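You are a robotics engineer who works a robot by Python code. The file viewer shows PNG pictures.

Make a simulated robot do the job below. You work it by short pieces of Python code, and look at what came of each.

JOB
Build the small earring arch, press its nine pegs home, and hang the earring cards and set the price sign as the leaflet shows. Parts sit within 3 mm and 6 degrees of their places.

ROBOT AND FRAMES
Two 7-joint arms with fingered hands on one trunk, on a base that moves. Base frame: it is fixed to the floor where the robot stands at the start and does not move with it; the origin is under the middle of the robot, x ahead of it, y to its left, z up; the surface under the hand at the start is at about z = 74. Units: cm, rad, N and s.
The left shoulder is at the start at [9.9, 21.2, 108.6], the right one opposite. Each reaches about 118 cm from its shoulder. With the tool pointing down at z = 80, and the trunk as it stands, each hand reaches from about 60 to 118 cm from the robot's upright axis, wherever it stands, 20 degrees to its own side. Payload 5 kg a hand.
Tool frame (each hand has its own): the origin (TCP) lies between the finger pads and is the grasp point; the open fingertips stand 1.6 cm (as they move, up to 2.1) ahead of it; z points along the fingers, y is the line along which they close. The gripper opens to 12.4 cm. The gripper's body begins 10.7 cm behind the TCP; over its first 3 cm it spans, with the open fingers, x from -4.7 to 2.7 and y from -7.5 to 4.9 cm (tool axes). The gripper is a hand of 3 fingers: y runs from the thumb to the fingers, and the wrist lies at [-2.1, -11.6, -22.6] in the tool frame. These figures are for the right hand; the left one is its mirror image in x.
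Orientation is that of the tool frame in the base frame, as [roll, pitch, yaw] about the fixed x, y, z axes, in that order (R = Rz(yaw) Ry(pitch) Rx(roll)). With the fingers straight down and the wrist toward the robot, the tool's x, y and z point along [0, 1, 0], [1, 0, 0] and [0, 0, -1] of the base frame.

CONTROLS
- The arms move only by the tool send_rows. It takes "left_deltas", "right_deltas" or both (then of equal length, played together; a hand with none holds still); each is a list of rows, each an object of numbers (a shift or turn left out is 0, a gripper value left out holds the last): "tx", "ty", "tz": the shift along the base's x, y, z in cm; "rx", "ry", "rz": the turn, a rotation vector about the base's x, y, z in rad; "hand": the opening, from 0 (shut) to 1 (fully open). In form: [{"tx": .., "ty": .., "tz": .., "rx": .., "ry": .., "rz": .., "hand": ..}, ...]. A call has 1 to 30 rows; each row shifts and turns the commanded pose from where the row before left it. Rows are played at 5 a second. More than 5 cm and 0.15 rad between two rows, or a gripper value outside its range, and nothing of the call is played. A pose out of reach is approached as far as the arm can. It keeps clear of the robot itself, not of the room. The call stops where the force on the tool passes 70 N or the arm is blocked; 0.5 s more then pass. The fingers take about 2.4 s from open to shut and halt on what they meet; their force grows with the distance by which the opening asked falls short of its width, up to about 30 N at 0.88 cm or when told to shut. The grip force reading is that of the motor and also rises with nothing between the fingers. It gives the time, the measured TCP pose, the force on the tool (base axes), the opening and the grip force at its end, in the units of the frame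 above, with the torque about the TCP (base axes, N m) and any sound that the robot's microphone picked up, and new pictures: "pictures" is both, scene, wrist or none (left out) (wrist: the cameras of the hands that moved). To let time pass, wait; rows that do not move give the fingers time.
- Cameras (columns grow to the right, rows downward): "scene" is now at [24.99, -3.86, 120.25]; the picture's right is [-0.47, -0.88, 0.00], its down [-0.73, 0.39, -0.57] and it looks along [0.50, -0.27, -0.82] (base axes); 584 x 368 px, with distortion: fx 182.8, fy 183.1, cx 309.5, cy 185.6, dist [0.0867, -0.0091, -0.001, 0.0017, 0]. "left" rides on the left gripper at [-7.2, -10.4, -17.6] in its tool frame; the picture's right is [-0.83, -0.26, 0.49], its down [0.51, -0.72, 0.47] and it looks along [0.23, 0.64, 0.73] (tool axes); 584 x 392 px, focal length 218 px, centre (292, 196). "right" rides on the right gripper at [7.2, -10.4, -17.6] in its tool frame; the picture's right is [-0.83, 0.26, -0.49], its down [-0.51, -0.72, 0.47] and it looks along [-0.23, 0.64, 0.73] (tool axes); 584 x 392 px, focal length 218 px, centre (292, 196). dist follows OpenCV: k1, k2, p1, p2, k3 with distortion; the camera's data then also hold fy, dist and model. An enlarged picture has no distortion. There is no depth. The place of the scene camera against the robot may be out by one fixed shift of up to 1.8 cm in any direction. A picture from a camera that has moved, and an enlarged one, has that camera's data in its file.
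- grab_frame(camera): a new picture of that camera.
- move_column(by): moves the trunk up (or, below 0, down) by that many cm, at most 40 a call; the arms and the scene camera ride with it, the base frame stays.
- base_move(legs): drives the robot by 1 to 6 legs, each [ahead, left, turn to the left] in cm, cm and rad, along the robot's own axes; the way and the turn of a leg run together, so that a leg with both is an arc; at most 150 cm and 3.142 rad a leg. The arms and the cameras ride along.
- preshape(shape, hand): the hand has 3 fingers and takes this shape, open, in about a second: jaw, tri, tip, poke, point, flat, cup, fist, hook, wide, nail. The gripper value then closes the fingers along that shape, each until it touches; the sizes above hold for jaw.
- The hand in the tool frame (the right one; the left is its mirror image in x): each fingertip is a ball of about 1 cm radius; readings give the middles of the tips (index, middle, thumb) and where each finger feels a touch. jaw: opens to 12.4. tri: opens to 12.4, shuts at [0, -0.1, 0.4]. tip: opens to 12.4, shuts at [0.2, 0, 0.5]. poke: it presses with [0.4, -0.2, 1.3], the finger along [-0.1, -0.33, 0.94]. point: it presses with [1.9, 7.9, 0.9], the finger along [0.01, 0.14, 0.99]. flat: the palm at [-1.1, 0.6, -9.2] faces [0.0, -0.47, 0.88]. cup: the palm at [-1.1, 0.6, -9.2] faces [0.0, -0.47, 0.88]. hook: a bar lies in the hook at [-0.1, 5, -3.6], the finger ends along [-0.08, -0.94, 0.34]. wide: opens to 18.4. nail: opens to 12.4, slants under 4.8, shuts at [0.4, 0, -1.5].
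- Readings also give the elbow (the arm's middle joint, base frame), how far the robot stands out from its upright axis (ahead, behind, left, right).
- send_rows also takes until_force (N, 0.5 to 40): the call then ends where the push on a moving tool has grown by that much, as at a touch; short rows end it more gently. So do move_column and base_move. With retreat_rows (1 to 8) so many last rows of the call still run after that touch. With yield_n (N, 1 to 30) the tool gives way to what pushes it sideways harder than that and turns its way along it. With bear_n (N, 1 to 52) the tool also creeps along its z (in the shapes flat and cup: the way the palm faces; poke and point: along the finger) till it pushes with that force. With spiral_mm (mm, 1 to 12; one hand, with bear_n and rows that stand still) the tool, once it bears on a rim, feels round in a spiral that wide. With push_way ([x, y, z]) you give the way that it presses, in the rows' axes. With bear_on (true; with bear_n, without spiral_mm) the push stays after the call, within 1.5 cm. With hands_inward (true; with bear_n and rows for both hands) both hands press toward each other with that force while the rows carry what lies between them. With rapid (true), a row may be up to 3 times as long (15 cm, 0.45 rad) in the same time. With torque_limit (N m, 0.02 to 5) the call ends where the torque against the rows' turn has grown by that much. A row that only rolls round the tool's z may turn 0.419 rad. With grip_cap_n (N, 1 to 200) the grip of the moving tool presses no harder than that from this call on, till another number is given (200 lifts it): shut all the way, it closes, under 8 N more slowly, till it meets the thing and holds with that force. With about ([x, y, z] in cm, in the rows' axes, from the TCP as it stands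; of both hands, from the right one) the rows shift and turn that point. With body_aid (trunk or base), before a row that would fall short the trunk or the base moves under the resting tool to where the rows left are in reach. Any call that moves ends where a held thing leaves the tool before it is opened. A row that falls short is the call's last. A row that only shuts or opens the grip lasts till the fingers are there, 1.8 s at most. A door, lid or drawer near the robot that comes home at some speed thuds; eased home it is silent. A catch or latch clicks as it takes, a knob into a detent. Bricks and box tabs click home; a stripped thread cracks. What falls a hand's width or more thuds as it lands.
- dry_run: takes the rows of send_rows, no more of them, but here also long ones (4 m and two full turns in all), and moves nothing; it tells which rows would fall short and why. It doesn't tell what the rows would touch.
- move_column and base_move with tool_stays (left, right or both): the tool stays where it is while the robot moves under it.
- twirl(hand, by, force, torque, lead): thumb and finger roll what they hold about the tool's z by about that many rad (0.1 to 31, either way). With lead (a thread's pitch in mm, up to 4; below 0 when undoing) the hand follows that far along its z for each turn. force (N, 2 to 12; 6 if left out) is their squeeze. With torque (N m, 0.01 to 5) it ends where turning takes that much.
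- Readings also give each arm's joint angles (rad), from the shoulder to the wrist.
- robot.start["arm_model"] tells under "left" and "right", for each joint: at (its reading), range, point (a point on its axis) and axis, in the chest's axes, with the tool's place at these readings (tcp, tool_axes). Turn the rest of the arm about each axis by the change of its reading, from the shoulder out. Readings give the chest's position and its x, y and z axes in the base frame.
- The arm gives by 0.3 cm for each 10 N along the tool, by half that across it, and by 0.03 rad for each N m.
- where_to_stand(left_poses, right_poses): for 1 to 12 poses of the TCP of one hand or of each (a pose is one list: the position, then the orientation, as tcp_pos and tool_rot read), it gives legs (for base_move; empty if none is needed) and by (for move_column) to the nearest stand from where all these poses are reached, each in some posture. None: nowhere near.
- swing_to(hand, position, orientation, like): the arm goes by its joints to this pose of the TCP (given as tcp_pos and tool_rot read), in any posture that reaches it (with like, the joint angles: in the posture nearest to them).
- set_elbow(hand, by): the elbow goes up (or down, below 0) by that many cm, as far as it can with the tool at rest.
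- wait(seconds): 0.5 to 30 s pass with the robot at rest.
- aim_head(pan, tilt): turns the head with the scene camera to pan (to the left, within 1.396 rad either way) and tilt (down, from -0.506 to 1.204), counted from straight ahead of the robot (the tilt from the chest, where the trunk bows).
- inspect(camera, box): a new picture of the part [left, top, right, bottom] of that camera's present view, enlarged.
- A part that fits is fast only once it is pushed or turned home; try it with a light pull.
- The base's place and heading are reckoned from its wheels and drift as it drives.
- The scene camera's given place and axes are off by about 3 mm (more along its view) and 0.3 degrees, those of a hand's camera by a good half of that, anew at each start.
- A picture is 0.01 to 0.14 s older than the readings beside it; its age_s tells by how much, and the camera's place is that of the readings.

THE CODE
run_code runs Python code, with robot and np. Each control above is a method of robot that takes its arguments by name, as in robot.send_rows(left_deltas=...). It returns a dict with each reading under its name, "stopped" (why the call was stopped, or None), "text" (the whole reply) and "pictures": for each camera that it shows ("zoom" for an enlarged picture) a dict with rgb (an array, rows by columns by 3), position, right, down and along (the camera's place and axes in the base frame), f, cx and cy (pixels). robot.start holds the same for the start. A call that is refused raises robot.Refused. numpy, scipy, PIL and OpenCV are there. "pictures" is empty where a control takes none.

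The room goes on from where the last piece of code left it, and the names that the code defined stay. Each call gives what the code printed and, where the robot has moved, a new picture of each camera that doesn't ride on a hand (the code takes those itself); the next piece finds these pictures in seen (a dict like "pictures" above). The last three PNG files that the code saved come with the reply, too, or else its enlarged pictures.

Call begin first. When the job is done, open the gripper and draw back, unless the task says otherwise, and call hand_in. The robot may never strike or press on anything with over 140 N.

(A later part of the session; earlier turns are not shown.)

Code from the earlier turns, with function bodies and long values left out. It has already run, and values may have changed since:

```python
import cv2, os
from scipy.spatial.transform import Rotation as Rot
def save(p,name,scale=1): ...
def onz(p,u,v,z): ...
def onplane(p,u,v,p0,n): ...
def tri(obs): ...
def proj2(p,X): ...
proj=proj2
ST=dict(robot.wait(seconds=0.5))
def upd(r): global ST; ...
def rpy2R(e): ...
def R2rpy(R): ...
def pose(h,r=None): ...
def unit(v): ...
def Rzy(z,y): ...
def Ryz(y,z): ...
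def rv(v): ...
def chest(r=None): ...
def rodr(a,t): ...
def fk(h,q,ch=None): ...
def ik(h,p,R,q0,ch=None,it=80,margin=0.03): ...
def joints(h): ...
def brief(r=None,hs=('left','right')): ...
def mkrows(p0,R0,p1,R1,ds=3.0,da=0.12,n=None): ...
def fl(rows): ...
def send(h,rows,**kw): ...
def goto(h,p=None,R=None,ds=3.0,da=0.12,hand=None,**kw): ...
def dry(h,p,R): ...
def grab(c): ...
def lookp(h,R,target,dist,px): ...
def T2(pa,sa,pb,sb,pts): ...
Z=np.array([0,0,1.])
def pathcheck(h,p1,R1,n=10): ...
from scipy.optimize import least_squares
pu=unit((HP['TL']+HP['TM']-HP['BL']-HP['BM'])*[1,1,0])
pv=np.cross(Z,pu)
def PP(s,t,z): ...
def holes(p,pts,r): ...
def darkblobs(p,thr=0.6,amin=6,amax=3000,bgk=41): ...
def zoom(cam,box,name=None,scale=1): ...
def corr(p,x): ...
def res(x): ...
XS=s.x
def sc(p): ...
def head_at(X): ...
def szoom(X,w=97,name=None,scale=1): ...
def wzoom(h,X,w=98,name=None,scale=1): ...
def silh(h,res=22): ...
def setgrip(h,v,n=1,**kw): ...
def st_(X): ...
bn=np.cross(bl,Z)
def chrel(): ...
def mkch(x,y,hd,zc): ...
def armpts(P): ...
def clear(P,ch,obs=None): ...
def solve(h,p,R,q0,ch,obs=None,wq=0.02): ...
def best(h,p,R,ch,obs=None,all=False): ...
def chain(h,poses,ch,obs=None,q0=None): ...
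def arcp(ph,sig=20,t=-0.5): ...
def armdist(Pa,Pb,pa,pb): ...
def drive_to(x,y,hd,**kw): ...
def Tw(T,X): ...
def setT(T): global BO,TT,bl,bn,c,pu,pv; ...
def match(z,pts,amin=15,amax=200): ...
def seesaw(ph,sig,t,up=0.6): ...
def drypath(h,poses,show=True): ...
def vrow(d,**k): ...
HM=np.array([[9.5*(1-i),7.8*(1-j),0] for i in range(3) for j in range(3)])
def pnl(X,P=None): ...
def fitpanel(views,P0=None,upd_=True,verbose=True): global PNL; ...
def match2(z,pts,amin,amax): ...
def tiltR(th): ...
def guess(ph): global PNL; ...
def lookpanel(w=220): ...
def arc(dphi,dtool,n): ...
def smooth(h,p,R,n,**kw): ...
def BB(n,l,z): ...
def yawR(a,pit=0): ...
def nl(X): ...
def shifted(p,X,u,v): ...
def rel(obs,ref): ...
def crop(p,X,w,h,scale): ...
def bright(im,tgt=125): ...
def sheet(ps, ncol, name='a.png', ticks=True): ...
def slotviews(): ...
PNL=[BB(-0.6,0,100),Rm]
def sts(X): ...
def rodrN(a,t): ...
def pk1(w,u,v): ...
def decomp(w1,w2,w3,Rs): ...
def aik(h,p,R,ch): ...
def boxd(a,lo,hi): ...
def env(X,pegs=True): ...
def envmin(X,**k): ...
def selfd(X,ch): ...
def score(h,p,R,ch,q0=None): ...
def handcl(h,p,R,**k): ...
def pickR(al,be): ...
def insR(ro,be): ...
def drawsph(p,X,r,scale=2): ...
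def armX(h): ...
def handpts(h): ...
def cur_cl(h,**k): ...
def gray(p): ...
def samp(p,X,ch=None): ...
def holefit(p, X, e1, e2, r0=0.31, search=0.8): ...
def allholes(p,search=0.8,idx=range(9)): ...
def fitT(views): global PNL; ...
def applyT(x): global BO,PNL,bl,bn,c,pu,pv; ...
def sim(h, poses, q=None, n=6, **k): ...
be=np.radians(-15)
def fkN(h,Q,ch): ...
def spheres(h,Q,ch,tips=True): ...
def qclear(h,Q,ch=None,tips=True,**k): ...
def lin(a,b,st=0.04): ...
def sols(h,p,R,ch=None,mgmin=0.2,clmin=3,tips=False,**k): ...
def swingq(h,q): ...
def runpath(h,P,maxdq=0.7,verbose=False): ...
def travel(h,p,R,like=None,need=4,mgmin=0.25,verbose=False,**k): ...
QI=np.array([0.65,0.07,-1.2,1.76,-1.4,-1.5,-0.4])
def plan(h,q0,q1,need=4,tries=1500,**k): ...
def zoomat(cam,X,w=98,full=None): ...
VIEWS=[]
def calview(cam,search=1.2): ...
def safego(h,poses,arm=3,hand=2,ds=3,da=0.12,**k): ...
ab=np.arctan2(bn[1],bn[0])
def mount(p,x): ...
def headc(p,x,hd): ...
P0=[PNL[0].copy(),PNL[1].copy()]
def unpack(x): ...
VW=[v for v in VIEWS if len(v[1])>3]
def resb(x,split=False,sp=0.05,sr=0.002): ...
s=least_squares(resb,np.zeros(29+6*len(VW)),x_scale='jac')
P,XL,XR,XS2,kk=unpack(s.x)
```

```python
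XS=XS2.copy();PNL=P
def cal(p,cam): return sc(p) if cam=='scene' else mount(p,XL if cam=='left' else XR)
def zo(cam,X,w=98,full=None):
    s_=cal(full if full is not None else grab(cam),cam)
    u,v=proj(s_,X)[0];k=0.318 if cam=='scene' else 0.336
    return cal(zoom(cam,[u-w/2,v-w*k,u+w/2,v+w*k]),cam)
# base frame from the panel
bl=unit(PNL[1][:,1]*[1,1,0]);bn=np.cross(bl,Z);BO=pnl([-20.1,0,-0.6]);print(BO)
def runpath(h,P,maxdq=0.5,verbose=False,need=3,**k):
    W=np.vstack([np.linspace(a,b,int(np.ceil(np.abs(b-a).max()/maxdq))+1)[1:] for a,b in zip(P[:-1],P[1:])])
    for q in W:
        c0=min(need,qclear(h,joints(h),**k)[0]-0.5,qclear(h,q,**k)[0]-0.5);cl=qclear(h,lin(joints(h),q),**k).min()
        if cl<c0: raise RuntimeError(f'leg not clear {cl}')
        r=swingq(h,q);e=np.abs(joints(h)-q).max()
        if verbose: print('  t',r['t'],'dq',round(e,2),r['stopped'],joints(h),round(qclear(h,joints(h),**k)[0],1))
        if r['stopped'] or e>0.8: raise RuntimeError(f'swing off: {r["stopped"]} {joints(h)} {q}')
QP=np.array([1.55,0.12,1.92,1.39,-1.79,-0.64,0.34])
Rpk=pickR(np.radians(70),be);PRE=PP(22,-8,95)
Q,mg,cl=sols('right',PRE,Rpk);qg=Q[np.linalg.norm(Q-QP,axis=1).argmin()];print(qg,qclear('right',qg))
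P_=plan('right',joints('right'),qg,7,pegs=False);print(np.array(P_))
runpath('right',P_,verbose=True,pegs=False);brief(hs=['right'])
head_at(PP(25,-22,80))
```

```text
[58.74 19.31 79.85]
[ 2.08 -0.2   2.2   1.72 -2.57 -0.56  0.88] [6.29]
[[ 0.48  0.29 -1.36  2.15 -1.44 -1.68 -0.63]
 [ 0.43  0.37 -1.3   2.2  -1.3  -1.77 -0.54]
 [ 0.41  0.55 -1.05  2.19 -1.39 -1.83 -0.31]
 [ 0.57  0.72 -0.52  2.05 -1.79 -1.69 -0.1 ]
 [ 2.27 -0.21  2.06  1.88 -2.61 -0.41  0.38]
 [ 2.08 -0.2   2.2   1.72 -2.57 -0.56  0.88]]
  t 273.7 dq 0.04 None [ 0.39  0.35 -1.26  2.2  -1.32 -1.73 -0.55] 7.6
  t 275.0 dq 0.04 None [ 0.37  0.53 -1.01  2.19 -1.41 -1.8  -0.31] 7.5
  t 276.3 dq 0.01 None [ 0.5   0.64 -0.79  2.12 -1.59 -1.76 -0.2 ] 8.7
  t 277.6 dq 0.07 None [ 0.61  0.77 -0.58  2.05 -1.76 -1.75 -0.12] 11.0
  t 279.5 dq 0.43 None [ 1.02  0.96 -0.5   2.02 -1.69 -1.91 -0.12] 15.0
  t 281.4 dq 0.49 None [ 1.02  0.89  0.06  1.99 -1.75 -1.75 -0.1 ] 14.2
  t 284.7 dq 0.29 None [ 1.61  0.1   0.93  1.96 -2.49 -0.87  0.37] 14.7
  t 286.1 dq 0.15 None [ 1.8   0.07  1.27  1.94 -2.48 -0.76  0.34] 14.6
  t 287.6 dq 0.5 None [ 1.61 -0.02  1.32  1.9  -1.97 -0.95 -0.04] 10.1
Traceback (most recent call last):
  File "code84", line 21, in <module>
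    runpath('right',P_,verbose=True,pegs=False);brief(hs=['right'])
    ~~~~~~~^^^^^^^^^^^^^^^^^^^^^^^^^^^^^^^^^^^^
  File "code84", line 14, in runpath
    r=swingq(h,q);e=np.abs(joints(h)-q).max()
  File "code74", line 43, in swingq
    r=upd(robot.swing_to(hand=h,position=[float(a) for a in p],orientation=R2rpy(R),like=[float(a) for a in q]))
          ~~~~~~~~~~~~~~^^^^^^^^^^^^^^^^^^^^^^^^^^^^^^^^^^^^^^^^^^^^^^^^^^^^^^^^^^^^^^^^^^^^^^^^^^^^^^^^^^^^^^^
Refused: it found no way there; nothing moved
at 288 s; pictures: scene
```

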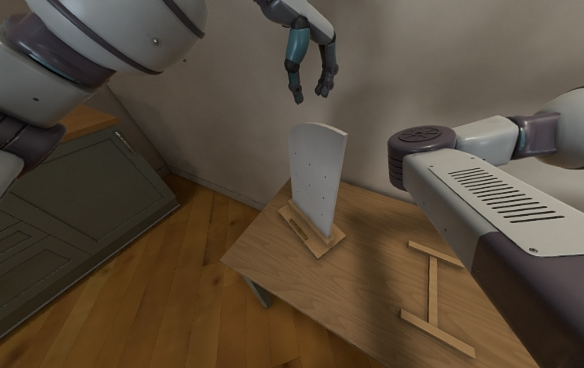

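```python
def guarded(h,poses,arm=3,hand=1.5,leg=10,lega=0.4,ds=2.5,da=0.1,verbose=False,**k):
    for p1,R1 in poses:
        p0,R0=pose(h);w=Rot.from_matrix(R1@R0.T).as_rotvec();n=max(1,int(np.ceil(max(np.linalg.norm(p1-p0)/leg,np.linalg.norm(w)/lega))))
        for s in np.linspace(0,1,n+1)[1:]:
            tg=(p0+(np.array(p1)-p0)*s,rv(w*s)@R0);o=sim(h,[tg],n=3,**k)
            if o['arm']<arm or o['hand']<hand: raise RuntimeError('tight '+str(o))
            if not drypath(h,[tg],False): drypath(h,[tg]);raise RuntimeError('dry')
            r=goto(h,*tg,ds=ds,da=da)
            if verbose: print('  ',joints(h),cur_cl(h,**k),'pred',o['arm'])
            if r['stopped']: raise RuntimeError('stopped')
p,R=pose('right');print(st_(p),np.round(R.T@pu,2),np.round(R.T@Z,2),cur_cl('right'))
PRE=PP(23,-12,94)
print(sim('right',[(PP(20,-5,106),Rpk),(PRE,Rpk)]));drypath('right',[(PP(20,-5,106),Rpk),(PRE,Rpk)])
```

```text
[  8.33 -36.55 119.14] [ 0.84  0.25 -0.48] [-0.53  0.27 -0.8 ] (10.1, 15.2)
{'arm': 0.2, 'hand': 5.3, 'mg': 0.03, 'err': 0.0, 'q': array([ 1.29, -0.24,  1.24,  1.69, -1.51, -1.28,  0.38])}
every row is in reach
at 288 s; pictures: scene
```

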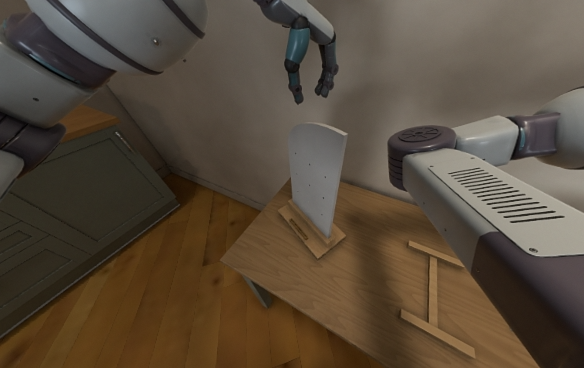

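```python
def detail(h,q=None):
    q=joints(h) if q is None else q;X,r,_,_=spheres(h,q[None],chest(),False)
    print({k:(round(float((v[0]-r).min()),1),int((v[0]-r).argmin())) for k,v in env(X).items() if (v[0]-r).min()<10})
for pts in([(21,-28,112),(23,-22,96)],[(21,-25,108),(22,-19,92)]):
    o=sim('right',[(PP(*a),Rpk) for a in pts]);print(o);detail('right',o['q'])
guarded('right',[(PP(21,-28,112),Rpk),(PP(22.5,-21,95),Rpk)],verbose=True);detail('right')
head_at(PP(25,-22,85));save(grab('right'),'a.png',2)
```

```text
{'arm': 5.6, 'hand': 5.3, 'mg': 0.27, 'err': 0.0, 'q': array([ 1.58, -0.13,  1.58,  1.67, -1.68, -0.97,  0.23])}
{'wall': (5.3, 6), 'leaf': (9.3, 15), 'panel': (8.1, 1), 'top': (5.6, 1)}
{'arm': 4.0, 'hand': 6.3, 'mg': 0.22, 'err': 0.0, 'q': array([ 1.53, -0.19,  1.6 ,  1.69, -1.66, -0.96,  0.28])}
{'wall': (6.3, 6), 'leaf': (9.1, 12), 'panel': (5.5, 1), 'top': (4.0, 1)}
   [ 1.64 -0.03  1.33  1.84 -1.82 -1.07 -0.04] (9.2, 11.5) pred 8.9
   [ 1.71 -0.02  1.4   1.73 -1.71 -1.12 -0.01] (9.6, 7.0) pred 9.1
   [ 1.45 -0.06  1.3   1.73 -1.51 -1.25  0.1 ] (9.2, 6.3) pred 6.7
   [ 1.16 -0.06  1.14  1.69 -1.32 -1.4   0.27] (10.3, 5.9) pred 7.9
{'wall': (6.0, 6), 'leaf': (8.8, 15)}
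at 295 s; pictures: scene, a.png
```

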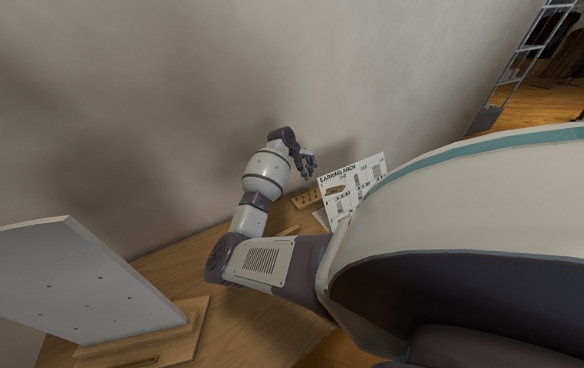

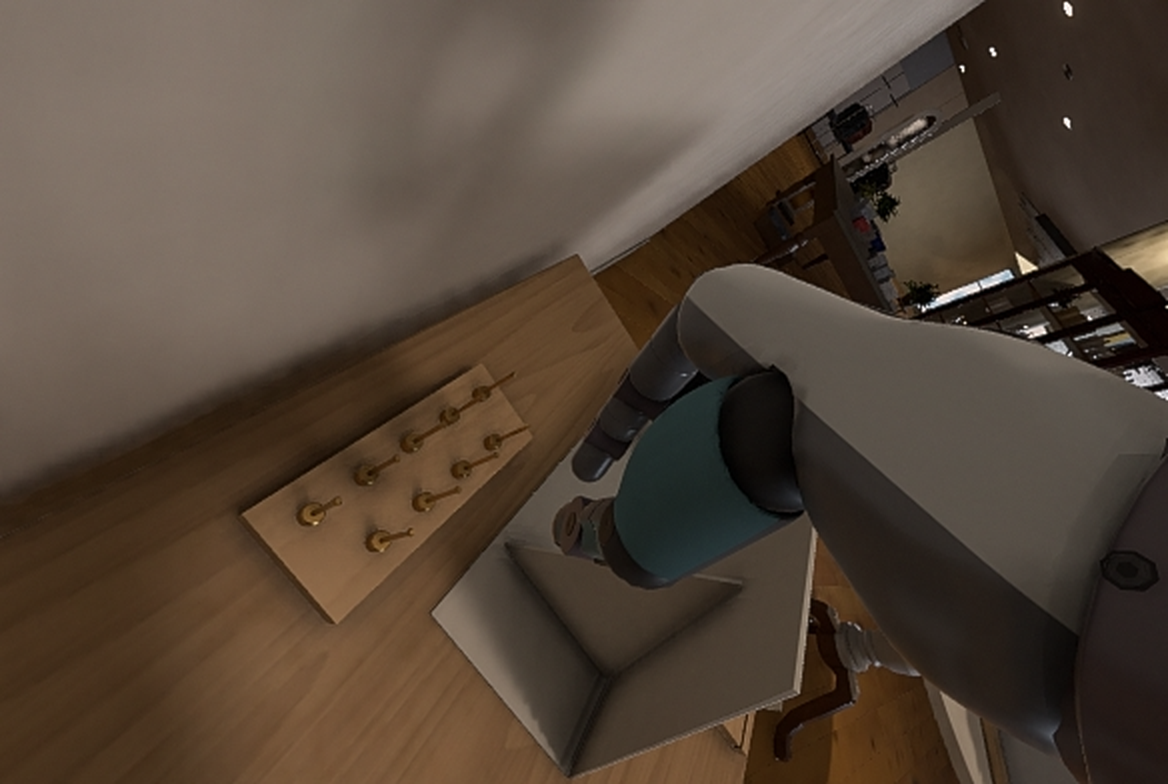

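```python
pc=PP(25.7,-24,78.5)
ZG2=zo('right',pc,w=140);ZG3=zo('scene',PP(25.7,-25,78.5),w=60)
save(bright(ZG2['rgb']),'a.png',2.5);save(bright(ZG3['rgb']),'b.png',2.5)
```

```text
at 295 s; pictures: a.png, b.png
```

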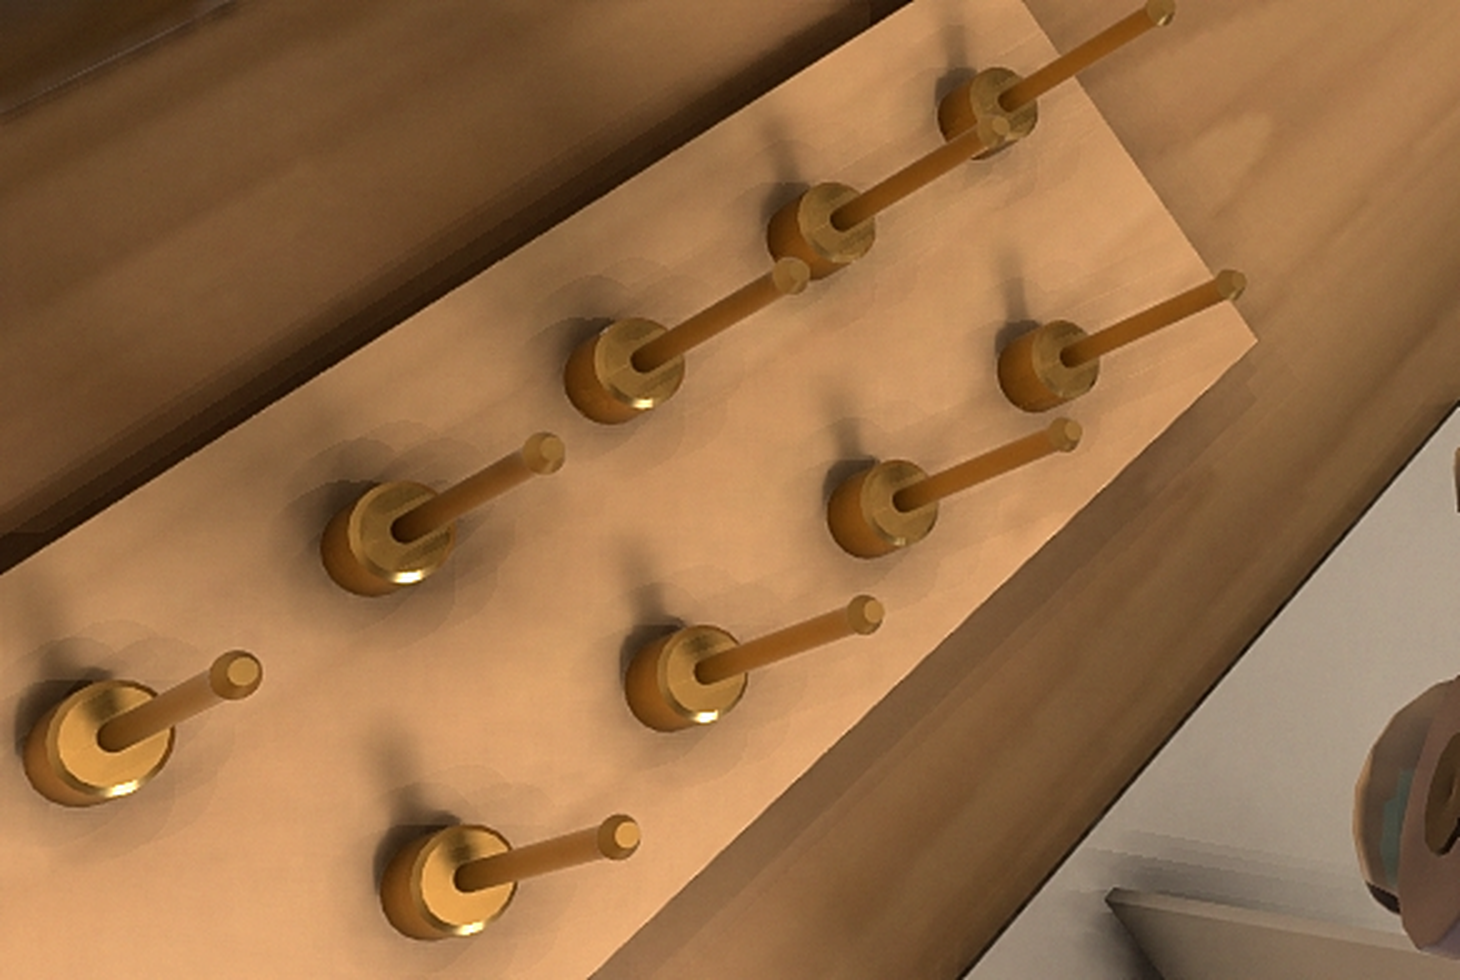

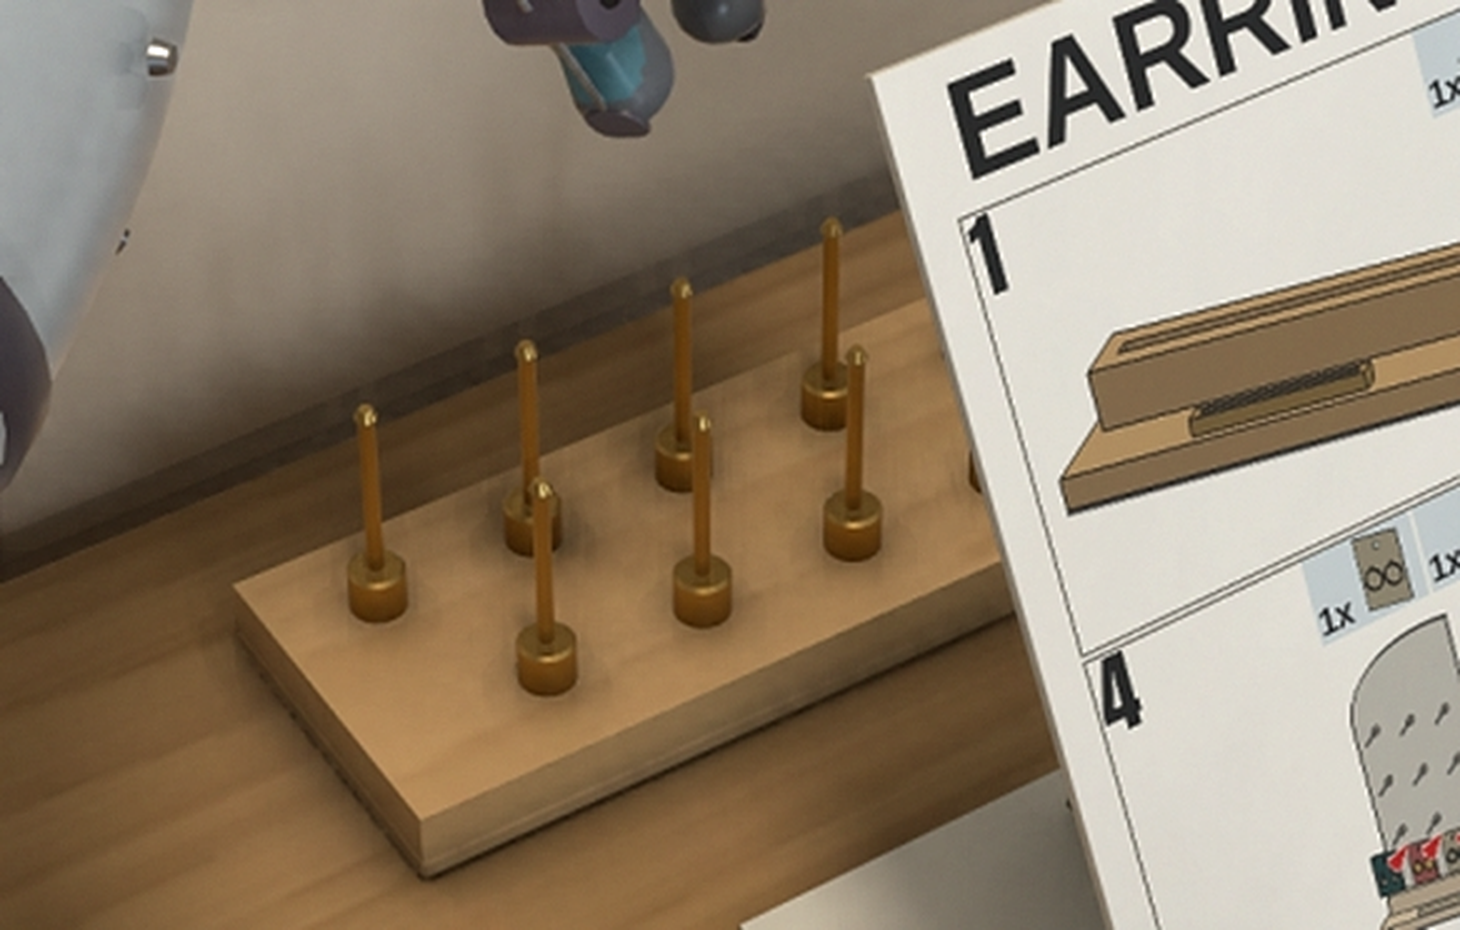

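```python
tipsR={0:(240,672),1:(546,452),2:(794,275),3:(997,129),4:(1164,10),5:(624,834),6:(869,613),7:(1070,433),8:(1235,283)}
colR={0:(112,737),1:(405,530),2:(641,361),3:(840,220),4:(1005,103),5:(467,878),6:(705,673),7:(902,501),8:(1068,357)}
tipsS={0:(366,408),1:(526,344),2:(681,283),3:(832,222),5:(542,482),6:(701,417),7:(856,350)}
colS={0:(376,567),5:(546,638),6:(702,572),7:(853,505)}
def stt(X): return np.round(st_(X),2)
for k in tipsS:
    X,e=tri([(ZG2,*(np.array(tipsR[k])/2.5)),(ZG3,*(np.array(tipsS[k])/2.5))]);print('tip',k,stt(X),round(e[0],2))
for k in colS:
    X,e=tri([(ZG2,*(np.array(colR[k])/2.5)),(ZG3,*(np.array(colS[k])/2.5))]);print('col',k,stt(X),round(e[0],2))
X=onz(ZG2,112/2.5,737/2.5,77.4);d=np.linalg.norm(X-ZG2['position']);print('collar dia',122/2.5/ZG2['f']*d,'rod',32/2.5/ZG2['f']*d,'knob',51/2.5/ZG2['f']*(d-4))
print('leaf corner',stt(tri([(cal(grab('right'),'right'),796/2,694/2),(ZG3,872/2.5,76/2.5)])[0]))
```

```text
tip 0 [ 28.08 -16.34  82.56] 0.22
tip 1 [ 28.06 -20.51  82.49] 0.25
tip 2 [ 28.04 -24.72  82.41] 0.24
tip 3 [ 28.03 -28.96  82.37] 0.25
tip 5 [ 23.9  -18.46  82.43] 0.22
tip 6 [ 23.88 -22.64  82.36] 0.21
tip 7 [ 23.85 -26.83  82.39] 0.23
col 0 [ 28.06 -16.33  77.72] 0.2
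col 5 [ 23.88 -18.42  77.72] 0.21
col 6 [ 23.85 -22.61  77.64] 0.21
col 7 [ 23.85 -26.83  77.62] 0.22
collar dia 1.8028150854114957 rod 0.47286953059973663 knob 0.663787763303262
leaf corner [ 12.3  -19.02 100.58]
at 295 s; pictures: none, as the robot has not moved
```

```python
PG={k:onz(ZG2,*(np.array(colR[k])/2.5),77.65) for k in colR}
for k in PG: print(k,stt(PG[k]),stt(onz(ZG2,*(np.array(tipsR[k])/2.5),82.4)))
PIN=np.array([0.12,0,0.5])
def pinchpose(k,dz=0,h=1.85):
    R=pickR(np.radians(70 if k>=5 else 62),be);return PG[k]+Z*(h+dz)-R@PIN,R
setgrip('right',0.13,0)
guarded('right',[pinchpose(5,5.5)],verbose=True);brief(hs=['right']);print(ST['right_fingertips'])
ZG4=zo('right',PG[5]+Z*2-pv*3+pu*1,w=160);save(bright(ZG4['rgb']),'a.png',2.5)
```

```text
0 [ 28.09 -16.15  77.65] [ 28.11 -16.17  82.4 ]
1 [ 28.06 -20.33  77.65] [ 28.09 -20.28  82.4 ]
2 [ 28.06 -24.47  77.65] [ 28.05 -24.44  82.4 ]
3 [ 28.04 -28.66  77.65] [ 28.03 -28.62  82.4 ]
4 [ 28.02 -32.77  77.65] [ 28.   -32.75  82.4 ]
5 [ 23.91 -18.22  77.65] [ 23.94 -18.24  82.4 ]
6 [ 23.88 -22.38  77.65] [ 23.92 -22.37  82.4 ]
7 [ 23.88 -26.55  77.65] [ 23.88 -26.54  82.4 ]
8 [ 23.86 -30.73  77.65] [ 23.86 -30.7   82.4 ]
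   [ 0.97 -0.03  1.01  1.56 -1.16 -1.47  0.49] (8.6, 4.2) pred 8.7
R p [ 69.67 -51.28  85.49] rot [3.141, 0.265, 0.189] F [-0.6, -0.1, -0.4] M [0.0, 0.02, -0.01] op 1.32 gf 0.1
  t 296.5 stopped None | 
[[0.14, 1.84, 0.64], [-1.27, -0.42, -5.63], [-0.03, -1.86, 0.41]]
at 297 s; pictures: scene, a.png
```

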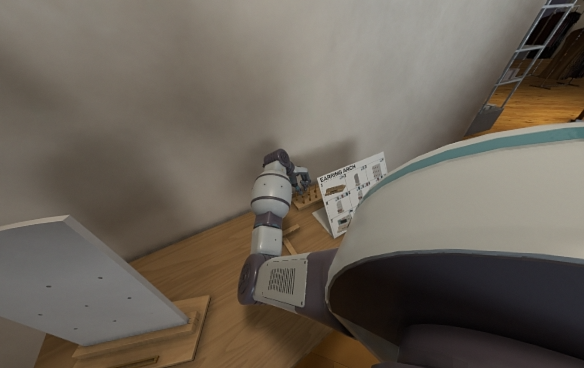

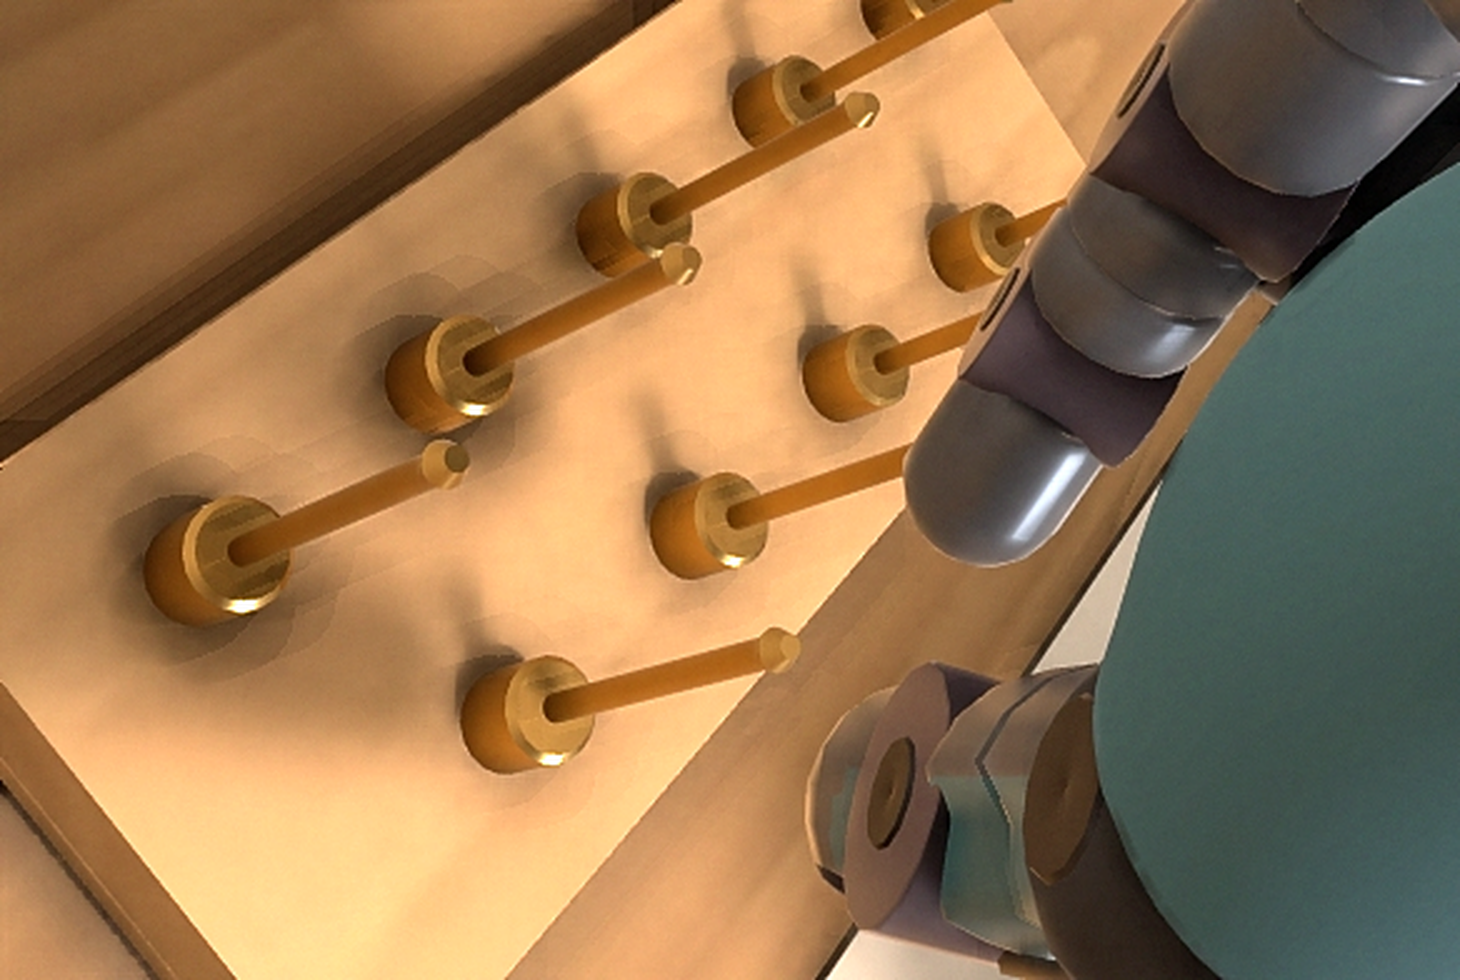

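```python
c4={0:(243,551),1:(476,361),2:(661,211),5:(555,706),6:(738,516),7:(884,362)}
t4={0:(455,458),1:(688,258),2:(868,104),5:(786,647)}
for k in c4:
    X,e=tri([(ZG2,*(np.array(colR[k])/2.5)),(ZG4,*(np.array(c4[k])/2.5))]);print('col',k,stt(X),round(e[0],2),stt(onz(ZG4,*(np.array(c4[k])/2.5),77.65)))
for k in t4:
    X,e=tri([(ZG2,*(np.array(tipsR[k])/2.5)),(ZG4,*(np.array(t4[k])/2.5))]);print('tip',k,stt(X),round(e[0],2),stt(onz(ZG4,*(np.array(t4[k])/2.5),82.4)))
p,R=pose('right');print(proj(ZG4,np.array(ST['right_fingertips'])@R.T+p)*2.5)
X=onplane(ZG4,982/2.5,488/2.5,p+R[:,2]*0.6,R[:,2]);print(R.T@(X-p),78/2.5/ZG4['f']*np.linalg.norm(X-ZG4['position']))
```

```text
col 0 [ 28.21 -16.11  77.92] 0.11 [ 28.28 -16.29  77.65]
col 1 [ 28.2  -20.25  77.93] 0.12 [ 28.27 -20.49  77.65]
col 2 [ 28.2  -24.28  78.08] 0.12 [ 28.26 -24.69  77.65]
col 5 [ 24.05 -18.24  77.77] 0.13 [ 24.12 -18.37  77.65]
col 6 [ 24.05 -22.3   77.93] 0.13 [ 24.07 -22.57  77.65]
col 7 [ 24.05 -26.42  77.96] 0.12 [ 24.06 -26.76  77.65]
tip 0 [ 28.23 -16.12  82.66] 0.11 [ 28.29 -16.33  82.4 ]
tip 1 [ 28.22 -20.17  82.72] 0.12 [ 28.27 -20.48  82.4 ]
tip 2 [ 28.19 -24.3   82.67] 0.12 [ 28.26 -24.64  82.4 ]
tip 5 [ 24.04 -18.27  82.46] 0.1 [ 24.11 -18.36  82.4 ]
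[[ 977.79  473.83]
 [1419.28  506.96]
 [ 908.31  777.28]]
[0.06 1.68 0.6 ] 0.8856777691574912
at 297 s; pictures: none, as the robot has not moved
```

```python
for k in PG: PG[k]=PG[k]+pu*0.13-pv*0.05;PG[k][2]=77.7
PIN=np.array([0.05,0,0.5])
goto('right',*pinchpose(5),ds=0.5,until_force=3);brief(hs=['right'])
def mark(p,pts,scale=2.5,col=(0,255,0)):
    im=cv2.resize(bright(p['rgb'],110),None,fx=scale,fy=scale,interpolation=cv2.INTER_CUBIC)
    for u in proj(p,pts)*scale:
        if abs(u).max()<5000: cv2.circle(im,(int(u[0]),int(u[1])),3,col,-1)
    return im
p,R=pose('right');z=zo('right',p+R@PIN-Z*1,w=98)
save(mark(z,[p+R@PIN,PG[5]]+list(np.array(ST['right_fingertips'])[[0,2]]@R.T+p)),'a.png');ZG5=z
```

```text
R p [ 69.66 -51.32  80.03] rot [-3.141, 0.263, 0.189] F [-0.4, -0.5, 0.1] M [0.03, 0.02, 0.04] op 1.32 gf 0.1
  t 299.1 stopped None |
at 299 s; pictures: scene, a.png
```

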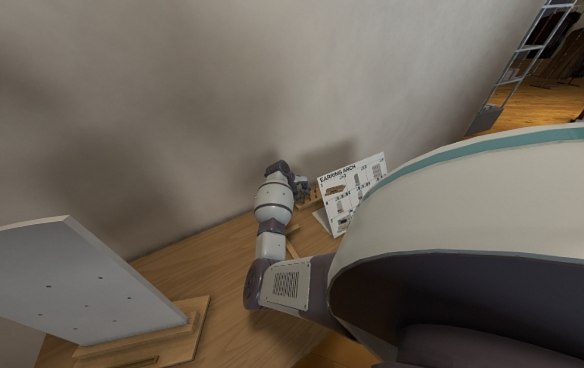

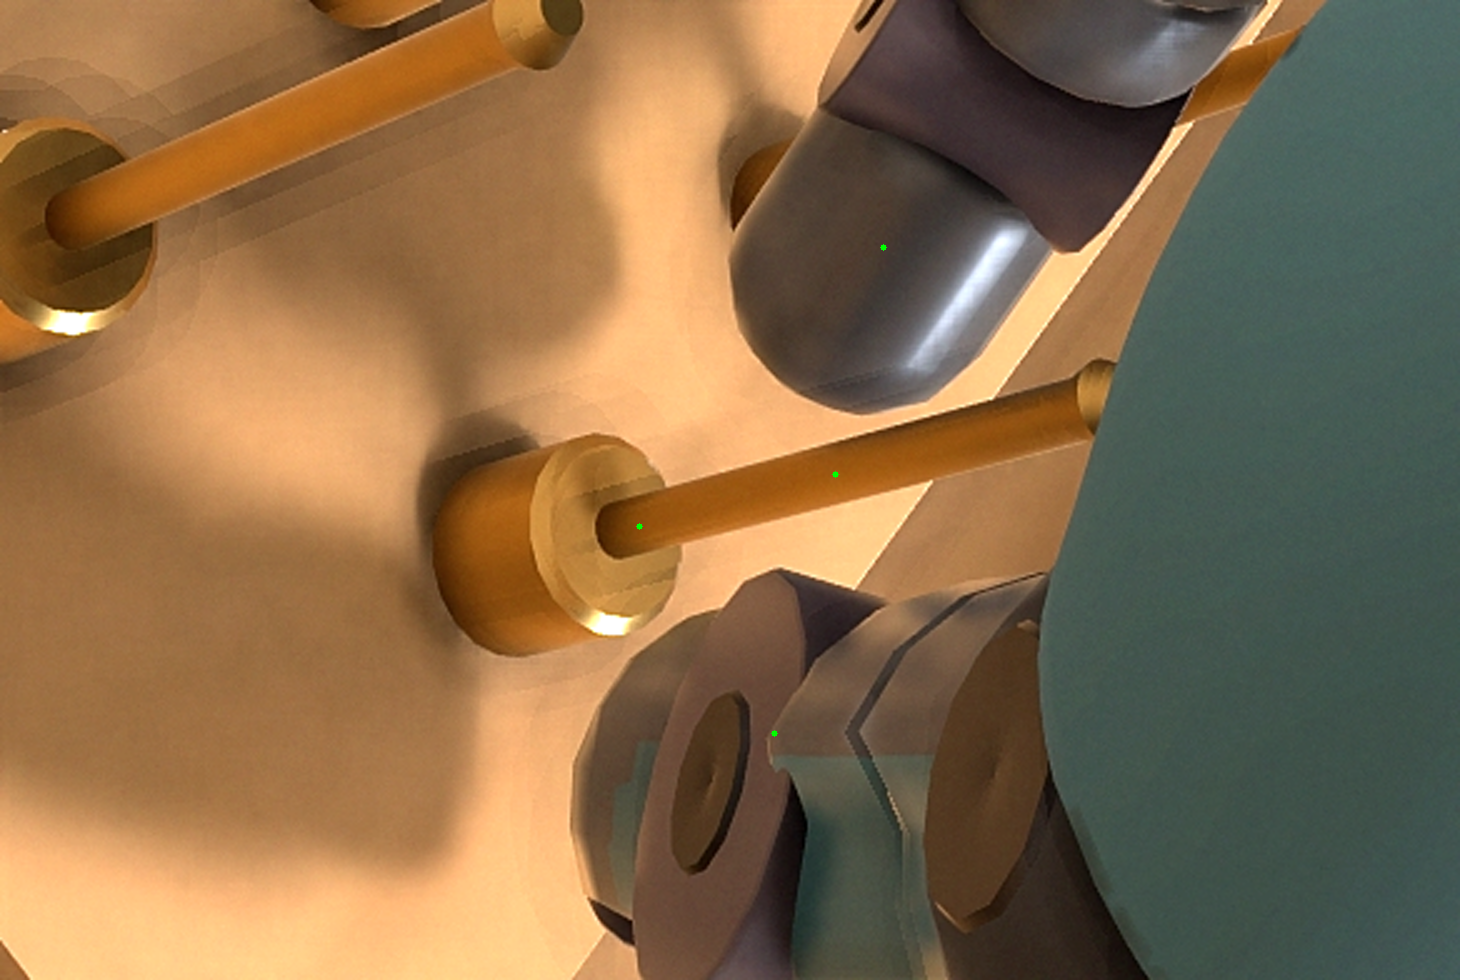

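```python
send('right',[{'hand':0.0},{},{},{}],grip_cap_n=15);brief(hs=['right']);print(ST['right_fingertips'])
p,R=pose('right');z=zo('right',p+R@PIN-Z*1,w=98)
save(mark(z,[p+R@PIN,PG[5]]+list(np.array(ST['right_fingertips'])[[0,2]]@R.T+p)),'a.png')
```

```text
R p [ 69.66 -51.34  80.03] rot [3.141, 0.263, 0.188] F [0.8, -1.1, 0.5] M [-0.01, 0.01, -0.04] op 0.0 gf 14.4
  t 301.0 stopped None | left_mean force: [-0.01, 0.24, -0.12] | right_mean force: [0.25, -0.64, 0.05] | right_touch: [[0.15, 0.28, 0.61], -, [0.01, -0.08, 0.29]]
[[0.25, 0.91, 0.53], [-1.29, -0.37, -6.88], [0.0, -0.84, 0.31]]
at 301 s; pictures: scene, a.png
```

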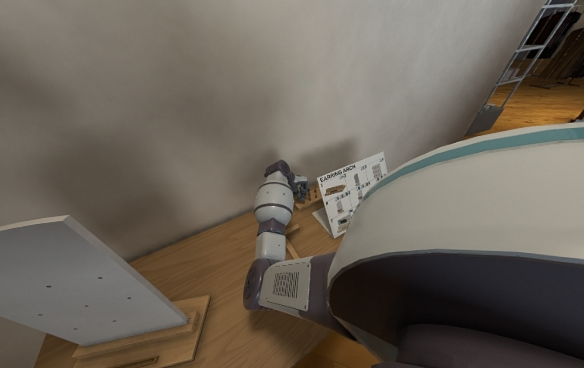

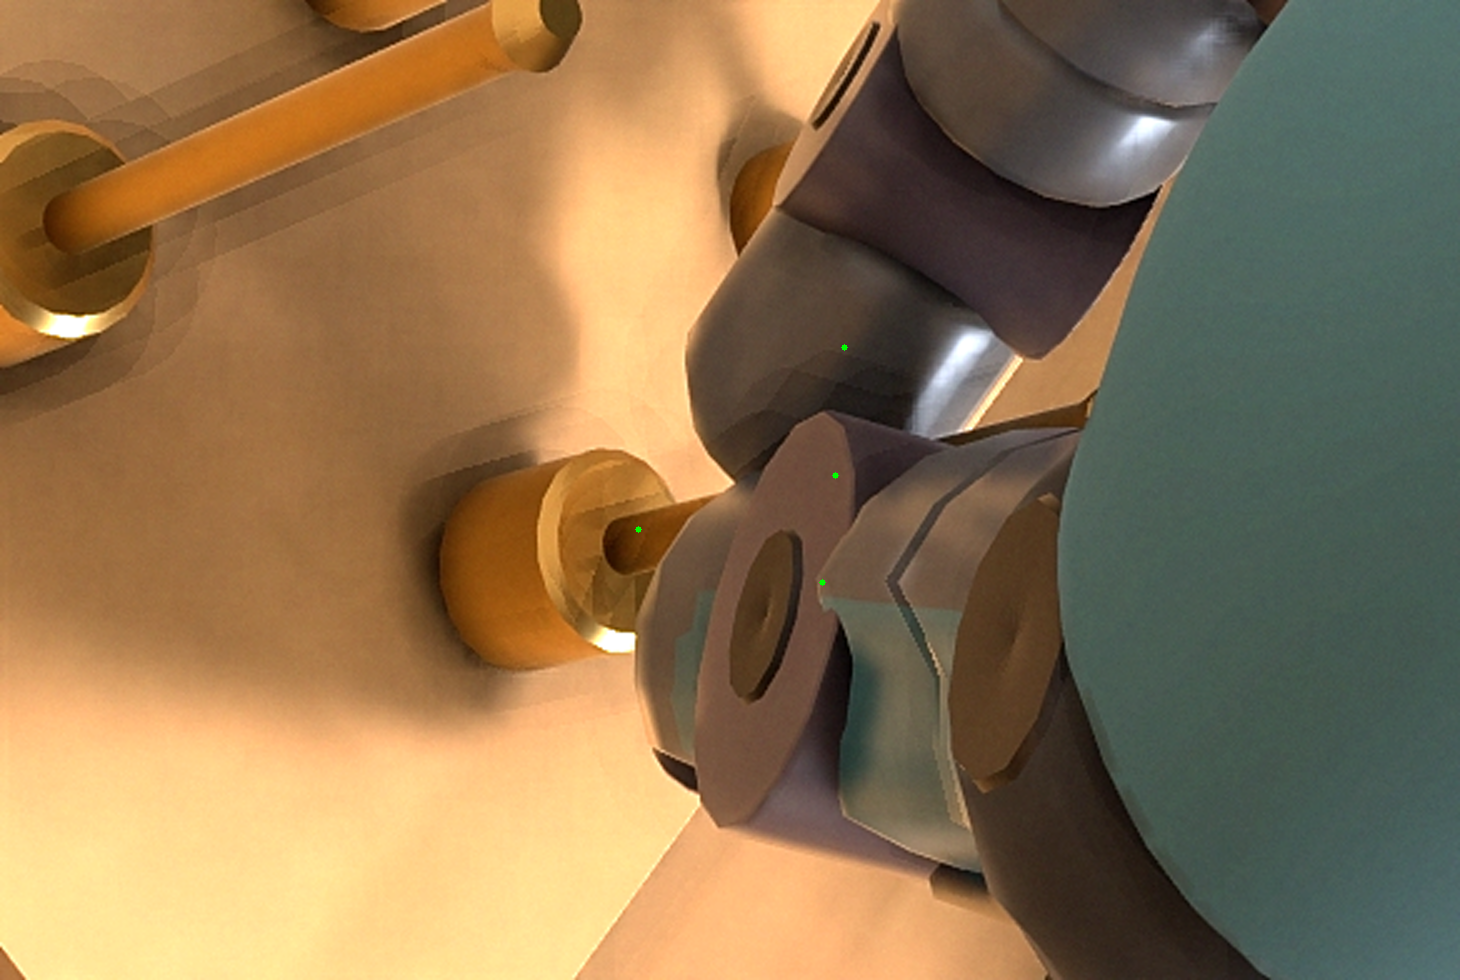

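```python
send('right',[{'tz':0.15}]*4+[{},{}]);brief(hs=['right'])
send('right',[{'tz':0.3}]*8+[{},{}],until_force=10);brief(hs=['right']);print(ST['right_fingertips'])
p,R=pose('right');z=zo('right',p+R@PIN-Z*2,w=98)
save(mark(z,[p+R@PIN,PG[5]]),'a.png');ZG6=z
```

```text
R p [ 69.63 -51.25  80.72] rot [3.141, 0.263, 0.188] F [0.2, -1.3, -0.9] M [-0.02, -0.01, -0.01] op 0.0 gf 15.1
  t 302.3 stopped None | left_mean force: [-0.06, 0.12, 0.42] | right_mean force: [-0.45, -1.27, -0.62] | right_touch: [[0.08, 0.32, 0.58], -, [-0.14, -0.04, 0.32]]
R p [ 69.59 -51.18  83.18] rot [-3.141, 0.263, 0.189] F [1.3, 0.1, -0.7] M [0.01, -0.03, 0.0] op 0.0 gf 14.7
  t 304.5 stopped None | left_mean force: [0.0, 0.11, 0.49] | right_mean force: [-0.27, 0.25, -0.22] | right_touch: [[0.12, 0.31, 0.5], -, [0.09, -0.13, 0.39]]
[[0.25, 0.91, 0.53], [-1.32, -0.34, -7.15], [0.0, -0.84, 0.31]]
at 305 s; pictures: scene, a.png
```

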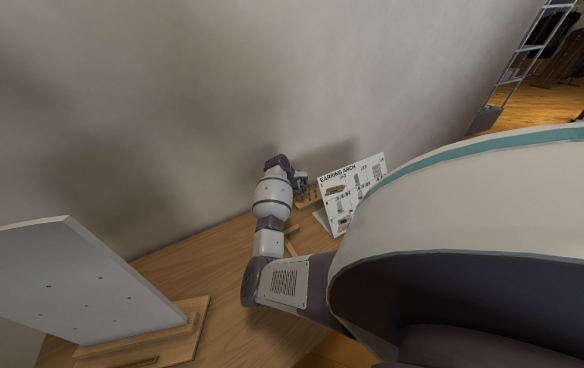

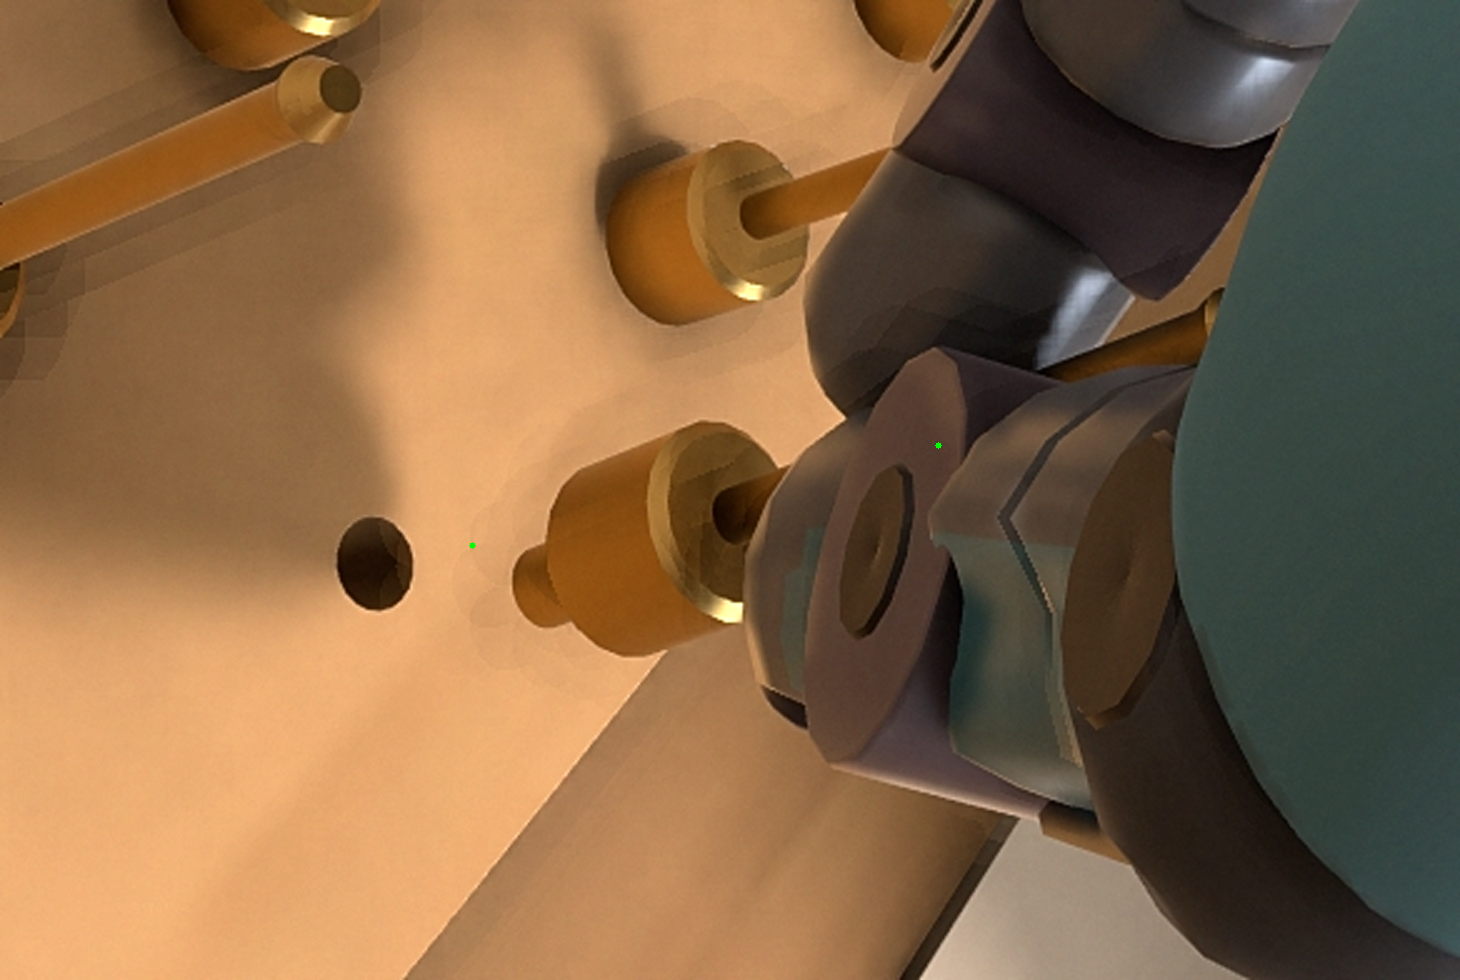

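```python
guarded('right',[(pose('right')[0]+Z*6,Rpk),(PP(21.5,-16,98),Rpk)],verbose=True)
RI=insR(np.radians(80),be);PI0=BB(-14,-6,102)
Q,mg,cl=sols('right',PI0,RI,pegs=True);qg=Q[np.linalg.norm(Q-QI,axis=1).argmin()];print(qg,qclear('right',qg))
QQ=np.linspace(joints('right'),qg,9);print(qclear('right',QQ));print(np.array([st_(x) for x in fkN('right',QQ,chest())[0]]))
P_=plan('right',joints('right'),qg,6);print(np.array(P_))
```

```text
[ 0.99 -0.02  0.99  1.6  -1.18 -1.51  0.45] (8.5, 4.2) pred 8.6
   [ 1.01 -0.02  0.88  1.75 -1.2  -1.67  0.33] (11.0, 6.8) pred 9.4
[ 0.6   0.12 -1.25  1.96 -1.32 -1.58 -0.66] [3.23]
[ 5.25  6.83  5.48  6.83  0.49 -6.33 -3.49 -6.92  3.23]
[[ 21.6  -16.01  97.97]
 [ 24.97 -10.18 105.09]
 [ 26.56  -1.91 110.49]
 [ 26.     8.01 113.8 ]
 [ 23.01  18.68 114.87]
 [ 17.45  29.1  113.8 ]
 [  9.35  38.32 110.92]
 [ -1.07  45.46 106.76]
 [-13.37  49.83 102.  ]]
[[ 1.01 -0.02  0.88  1.75 -1.2  -1.67  0.33]
 [ 0.2   0.4  -0.63  2.26 -1.5  -1.7  -0.21]
 [ 0.22  0.24 -0.84  2.27 -1.68 -1.69 -0.27]
 [ 0.29  0.04 -1.    2.26 -1.85 -1.67 -0.31]
 [ 0.45 -0.11 -1.17  2.23 -1.92 -1.62 -0.45]
 [ 0.6   0.12 -1.25  1.96 -1.32 -1.58 -0.66]]
at 307 s; pictures: scene
```

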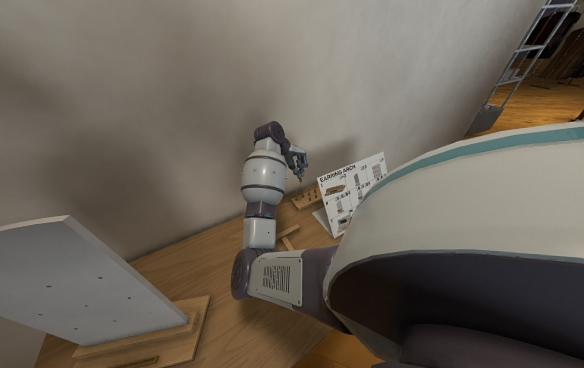

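```python
QV=np.array([[0.75,0.12,0.4,2.0,-1.25,-1.55,0.15],[0.5,0.28,-0.15,2.18,-1.32,-1.55,-0.05],[0.42,0.27,-0.65,2.2,-1.35,-1.55,-0.3],[0.48,0.2,-1.0,2.13,-1.35,-1.55,-0.5]])
VIA=[fk('right',q)[:2] for q in QV];print(np.array([st_(v[0]) for v in VIA]))
print(sim('right',VIA+[(PI0,RI)]));ok=drypath('right',VIA+[(PI0,RI)])
if ok:
    guarded('right',VIA+[(PI0,RI)],verbose=True,leg=14,lega=0.5);brief(hs=['right'])
    head_at(BB(-5,0,98))
```

```text
[[ 21.4  -13.47 113.65]
 [ 15.58   4.21 115.26]
 [  4.64  24.39 107.1 ]
 [ -5.88  39.   104.23]]
{'arm': 4.9, 'hand': -3.8, 'mg': 0.22, 'err': 0.0, 'q': array([ 0.1 , -0.18, -0.82,  1.96, -1.7 , -0.96, -0.69])}
every row is in reach
   [ 0.89  0.    0.63  1.89 -1.25 -1.61  0.24] (13.3, 10.7) pred 12.2
   [ 0.7   0.21  0.33  2.   -1.19 -1.65  0.2 ] (9.6, 12.0) pred 10.4
   [ 0.58  0.2   0.11  2.11 -1.27 -1.58  0.07] (8.3, 15.5) pred 8.3
   [ 0.49  0.22 -0.11  2.19 -1.34 -1.48 -0.07] (7.9, 14.8) pred 8.0
   [ 0.4   0.22 -0.35  2.22 -1.39 -1.47 -0.17] (5.6, 7.3) pred 5.5
   [ 0.39  0.22 -0.6   2.2  -1.38 -1.49 -0.32] (5.9, 1.6) pred 5.0
Traceback (most recent call last):
  File "code95", line 5, in <module>
    guarded('right',VIA+[(PI0,RI)],verbose=True,leg=14,lega=0.5);brief(hs=['right'])
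    ~~~~~~~^^^^^^^^^^^^^^^^^^^^^^^^^^^^^^^^^^^^^^^^^^^^^^^^^^^^^
  File "code85", line 6, in guarded
    if o['arm']<arm or o['hand']<hand: raise RuntimeError('tight '+str(o))
                                       ^^^^^^^^^^^^^^^^^^^^^^^^^^^^^^^^^^^
RuntimeError: tight {'arm': 6.7, 'hand': -3.7, 'mg': 0.32, 'err': 0.0, 'q': array([ 0.37,  0.18, -0.76,  2.18, -1.41, -1.45, -0.42])}
at 316 s; pictures: scene
```

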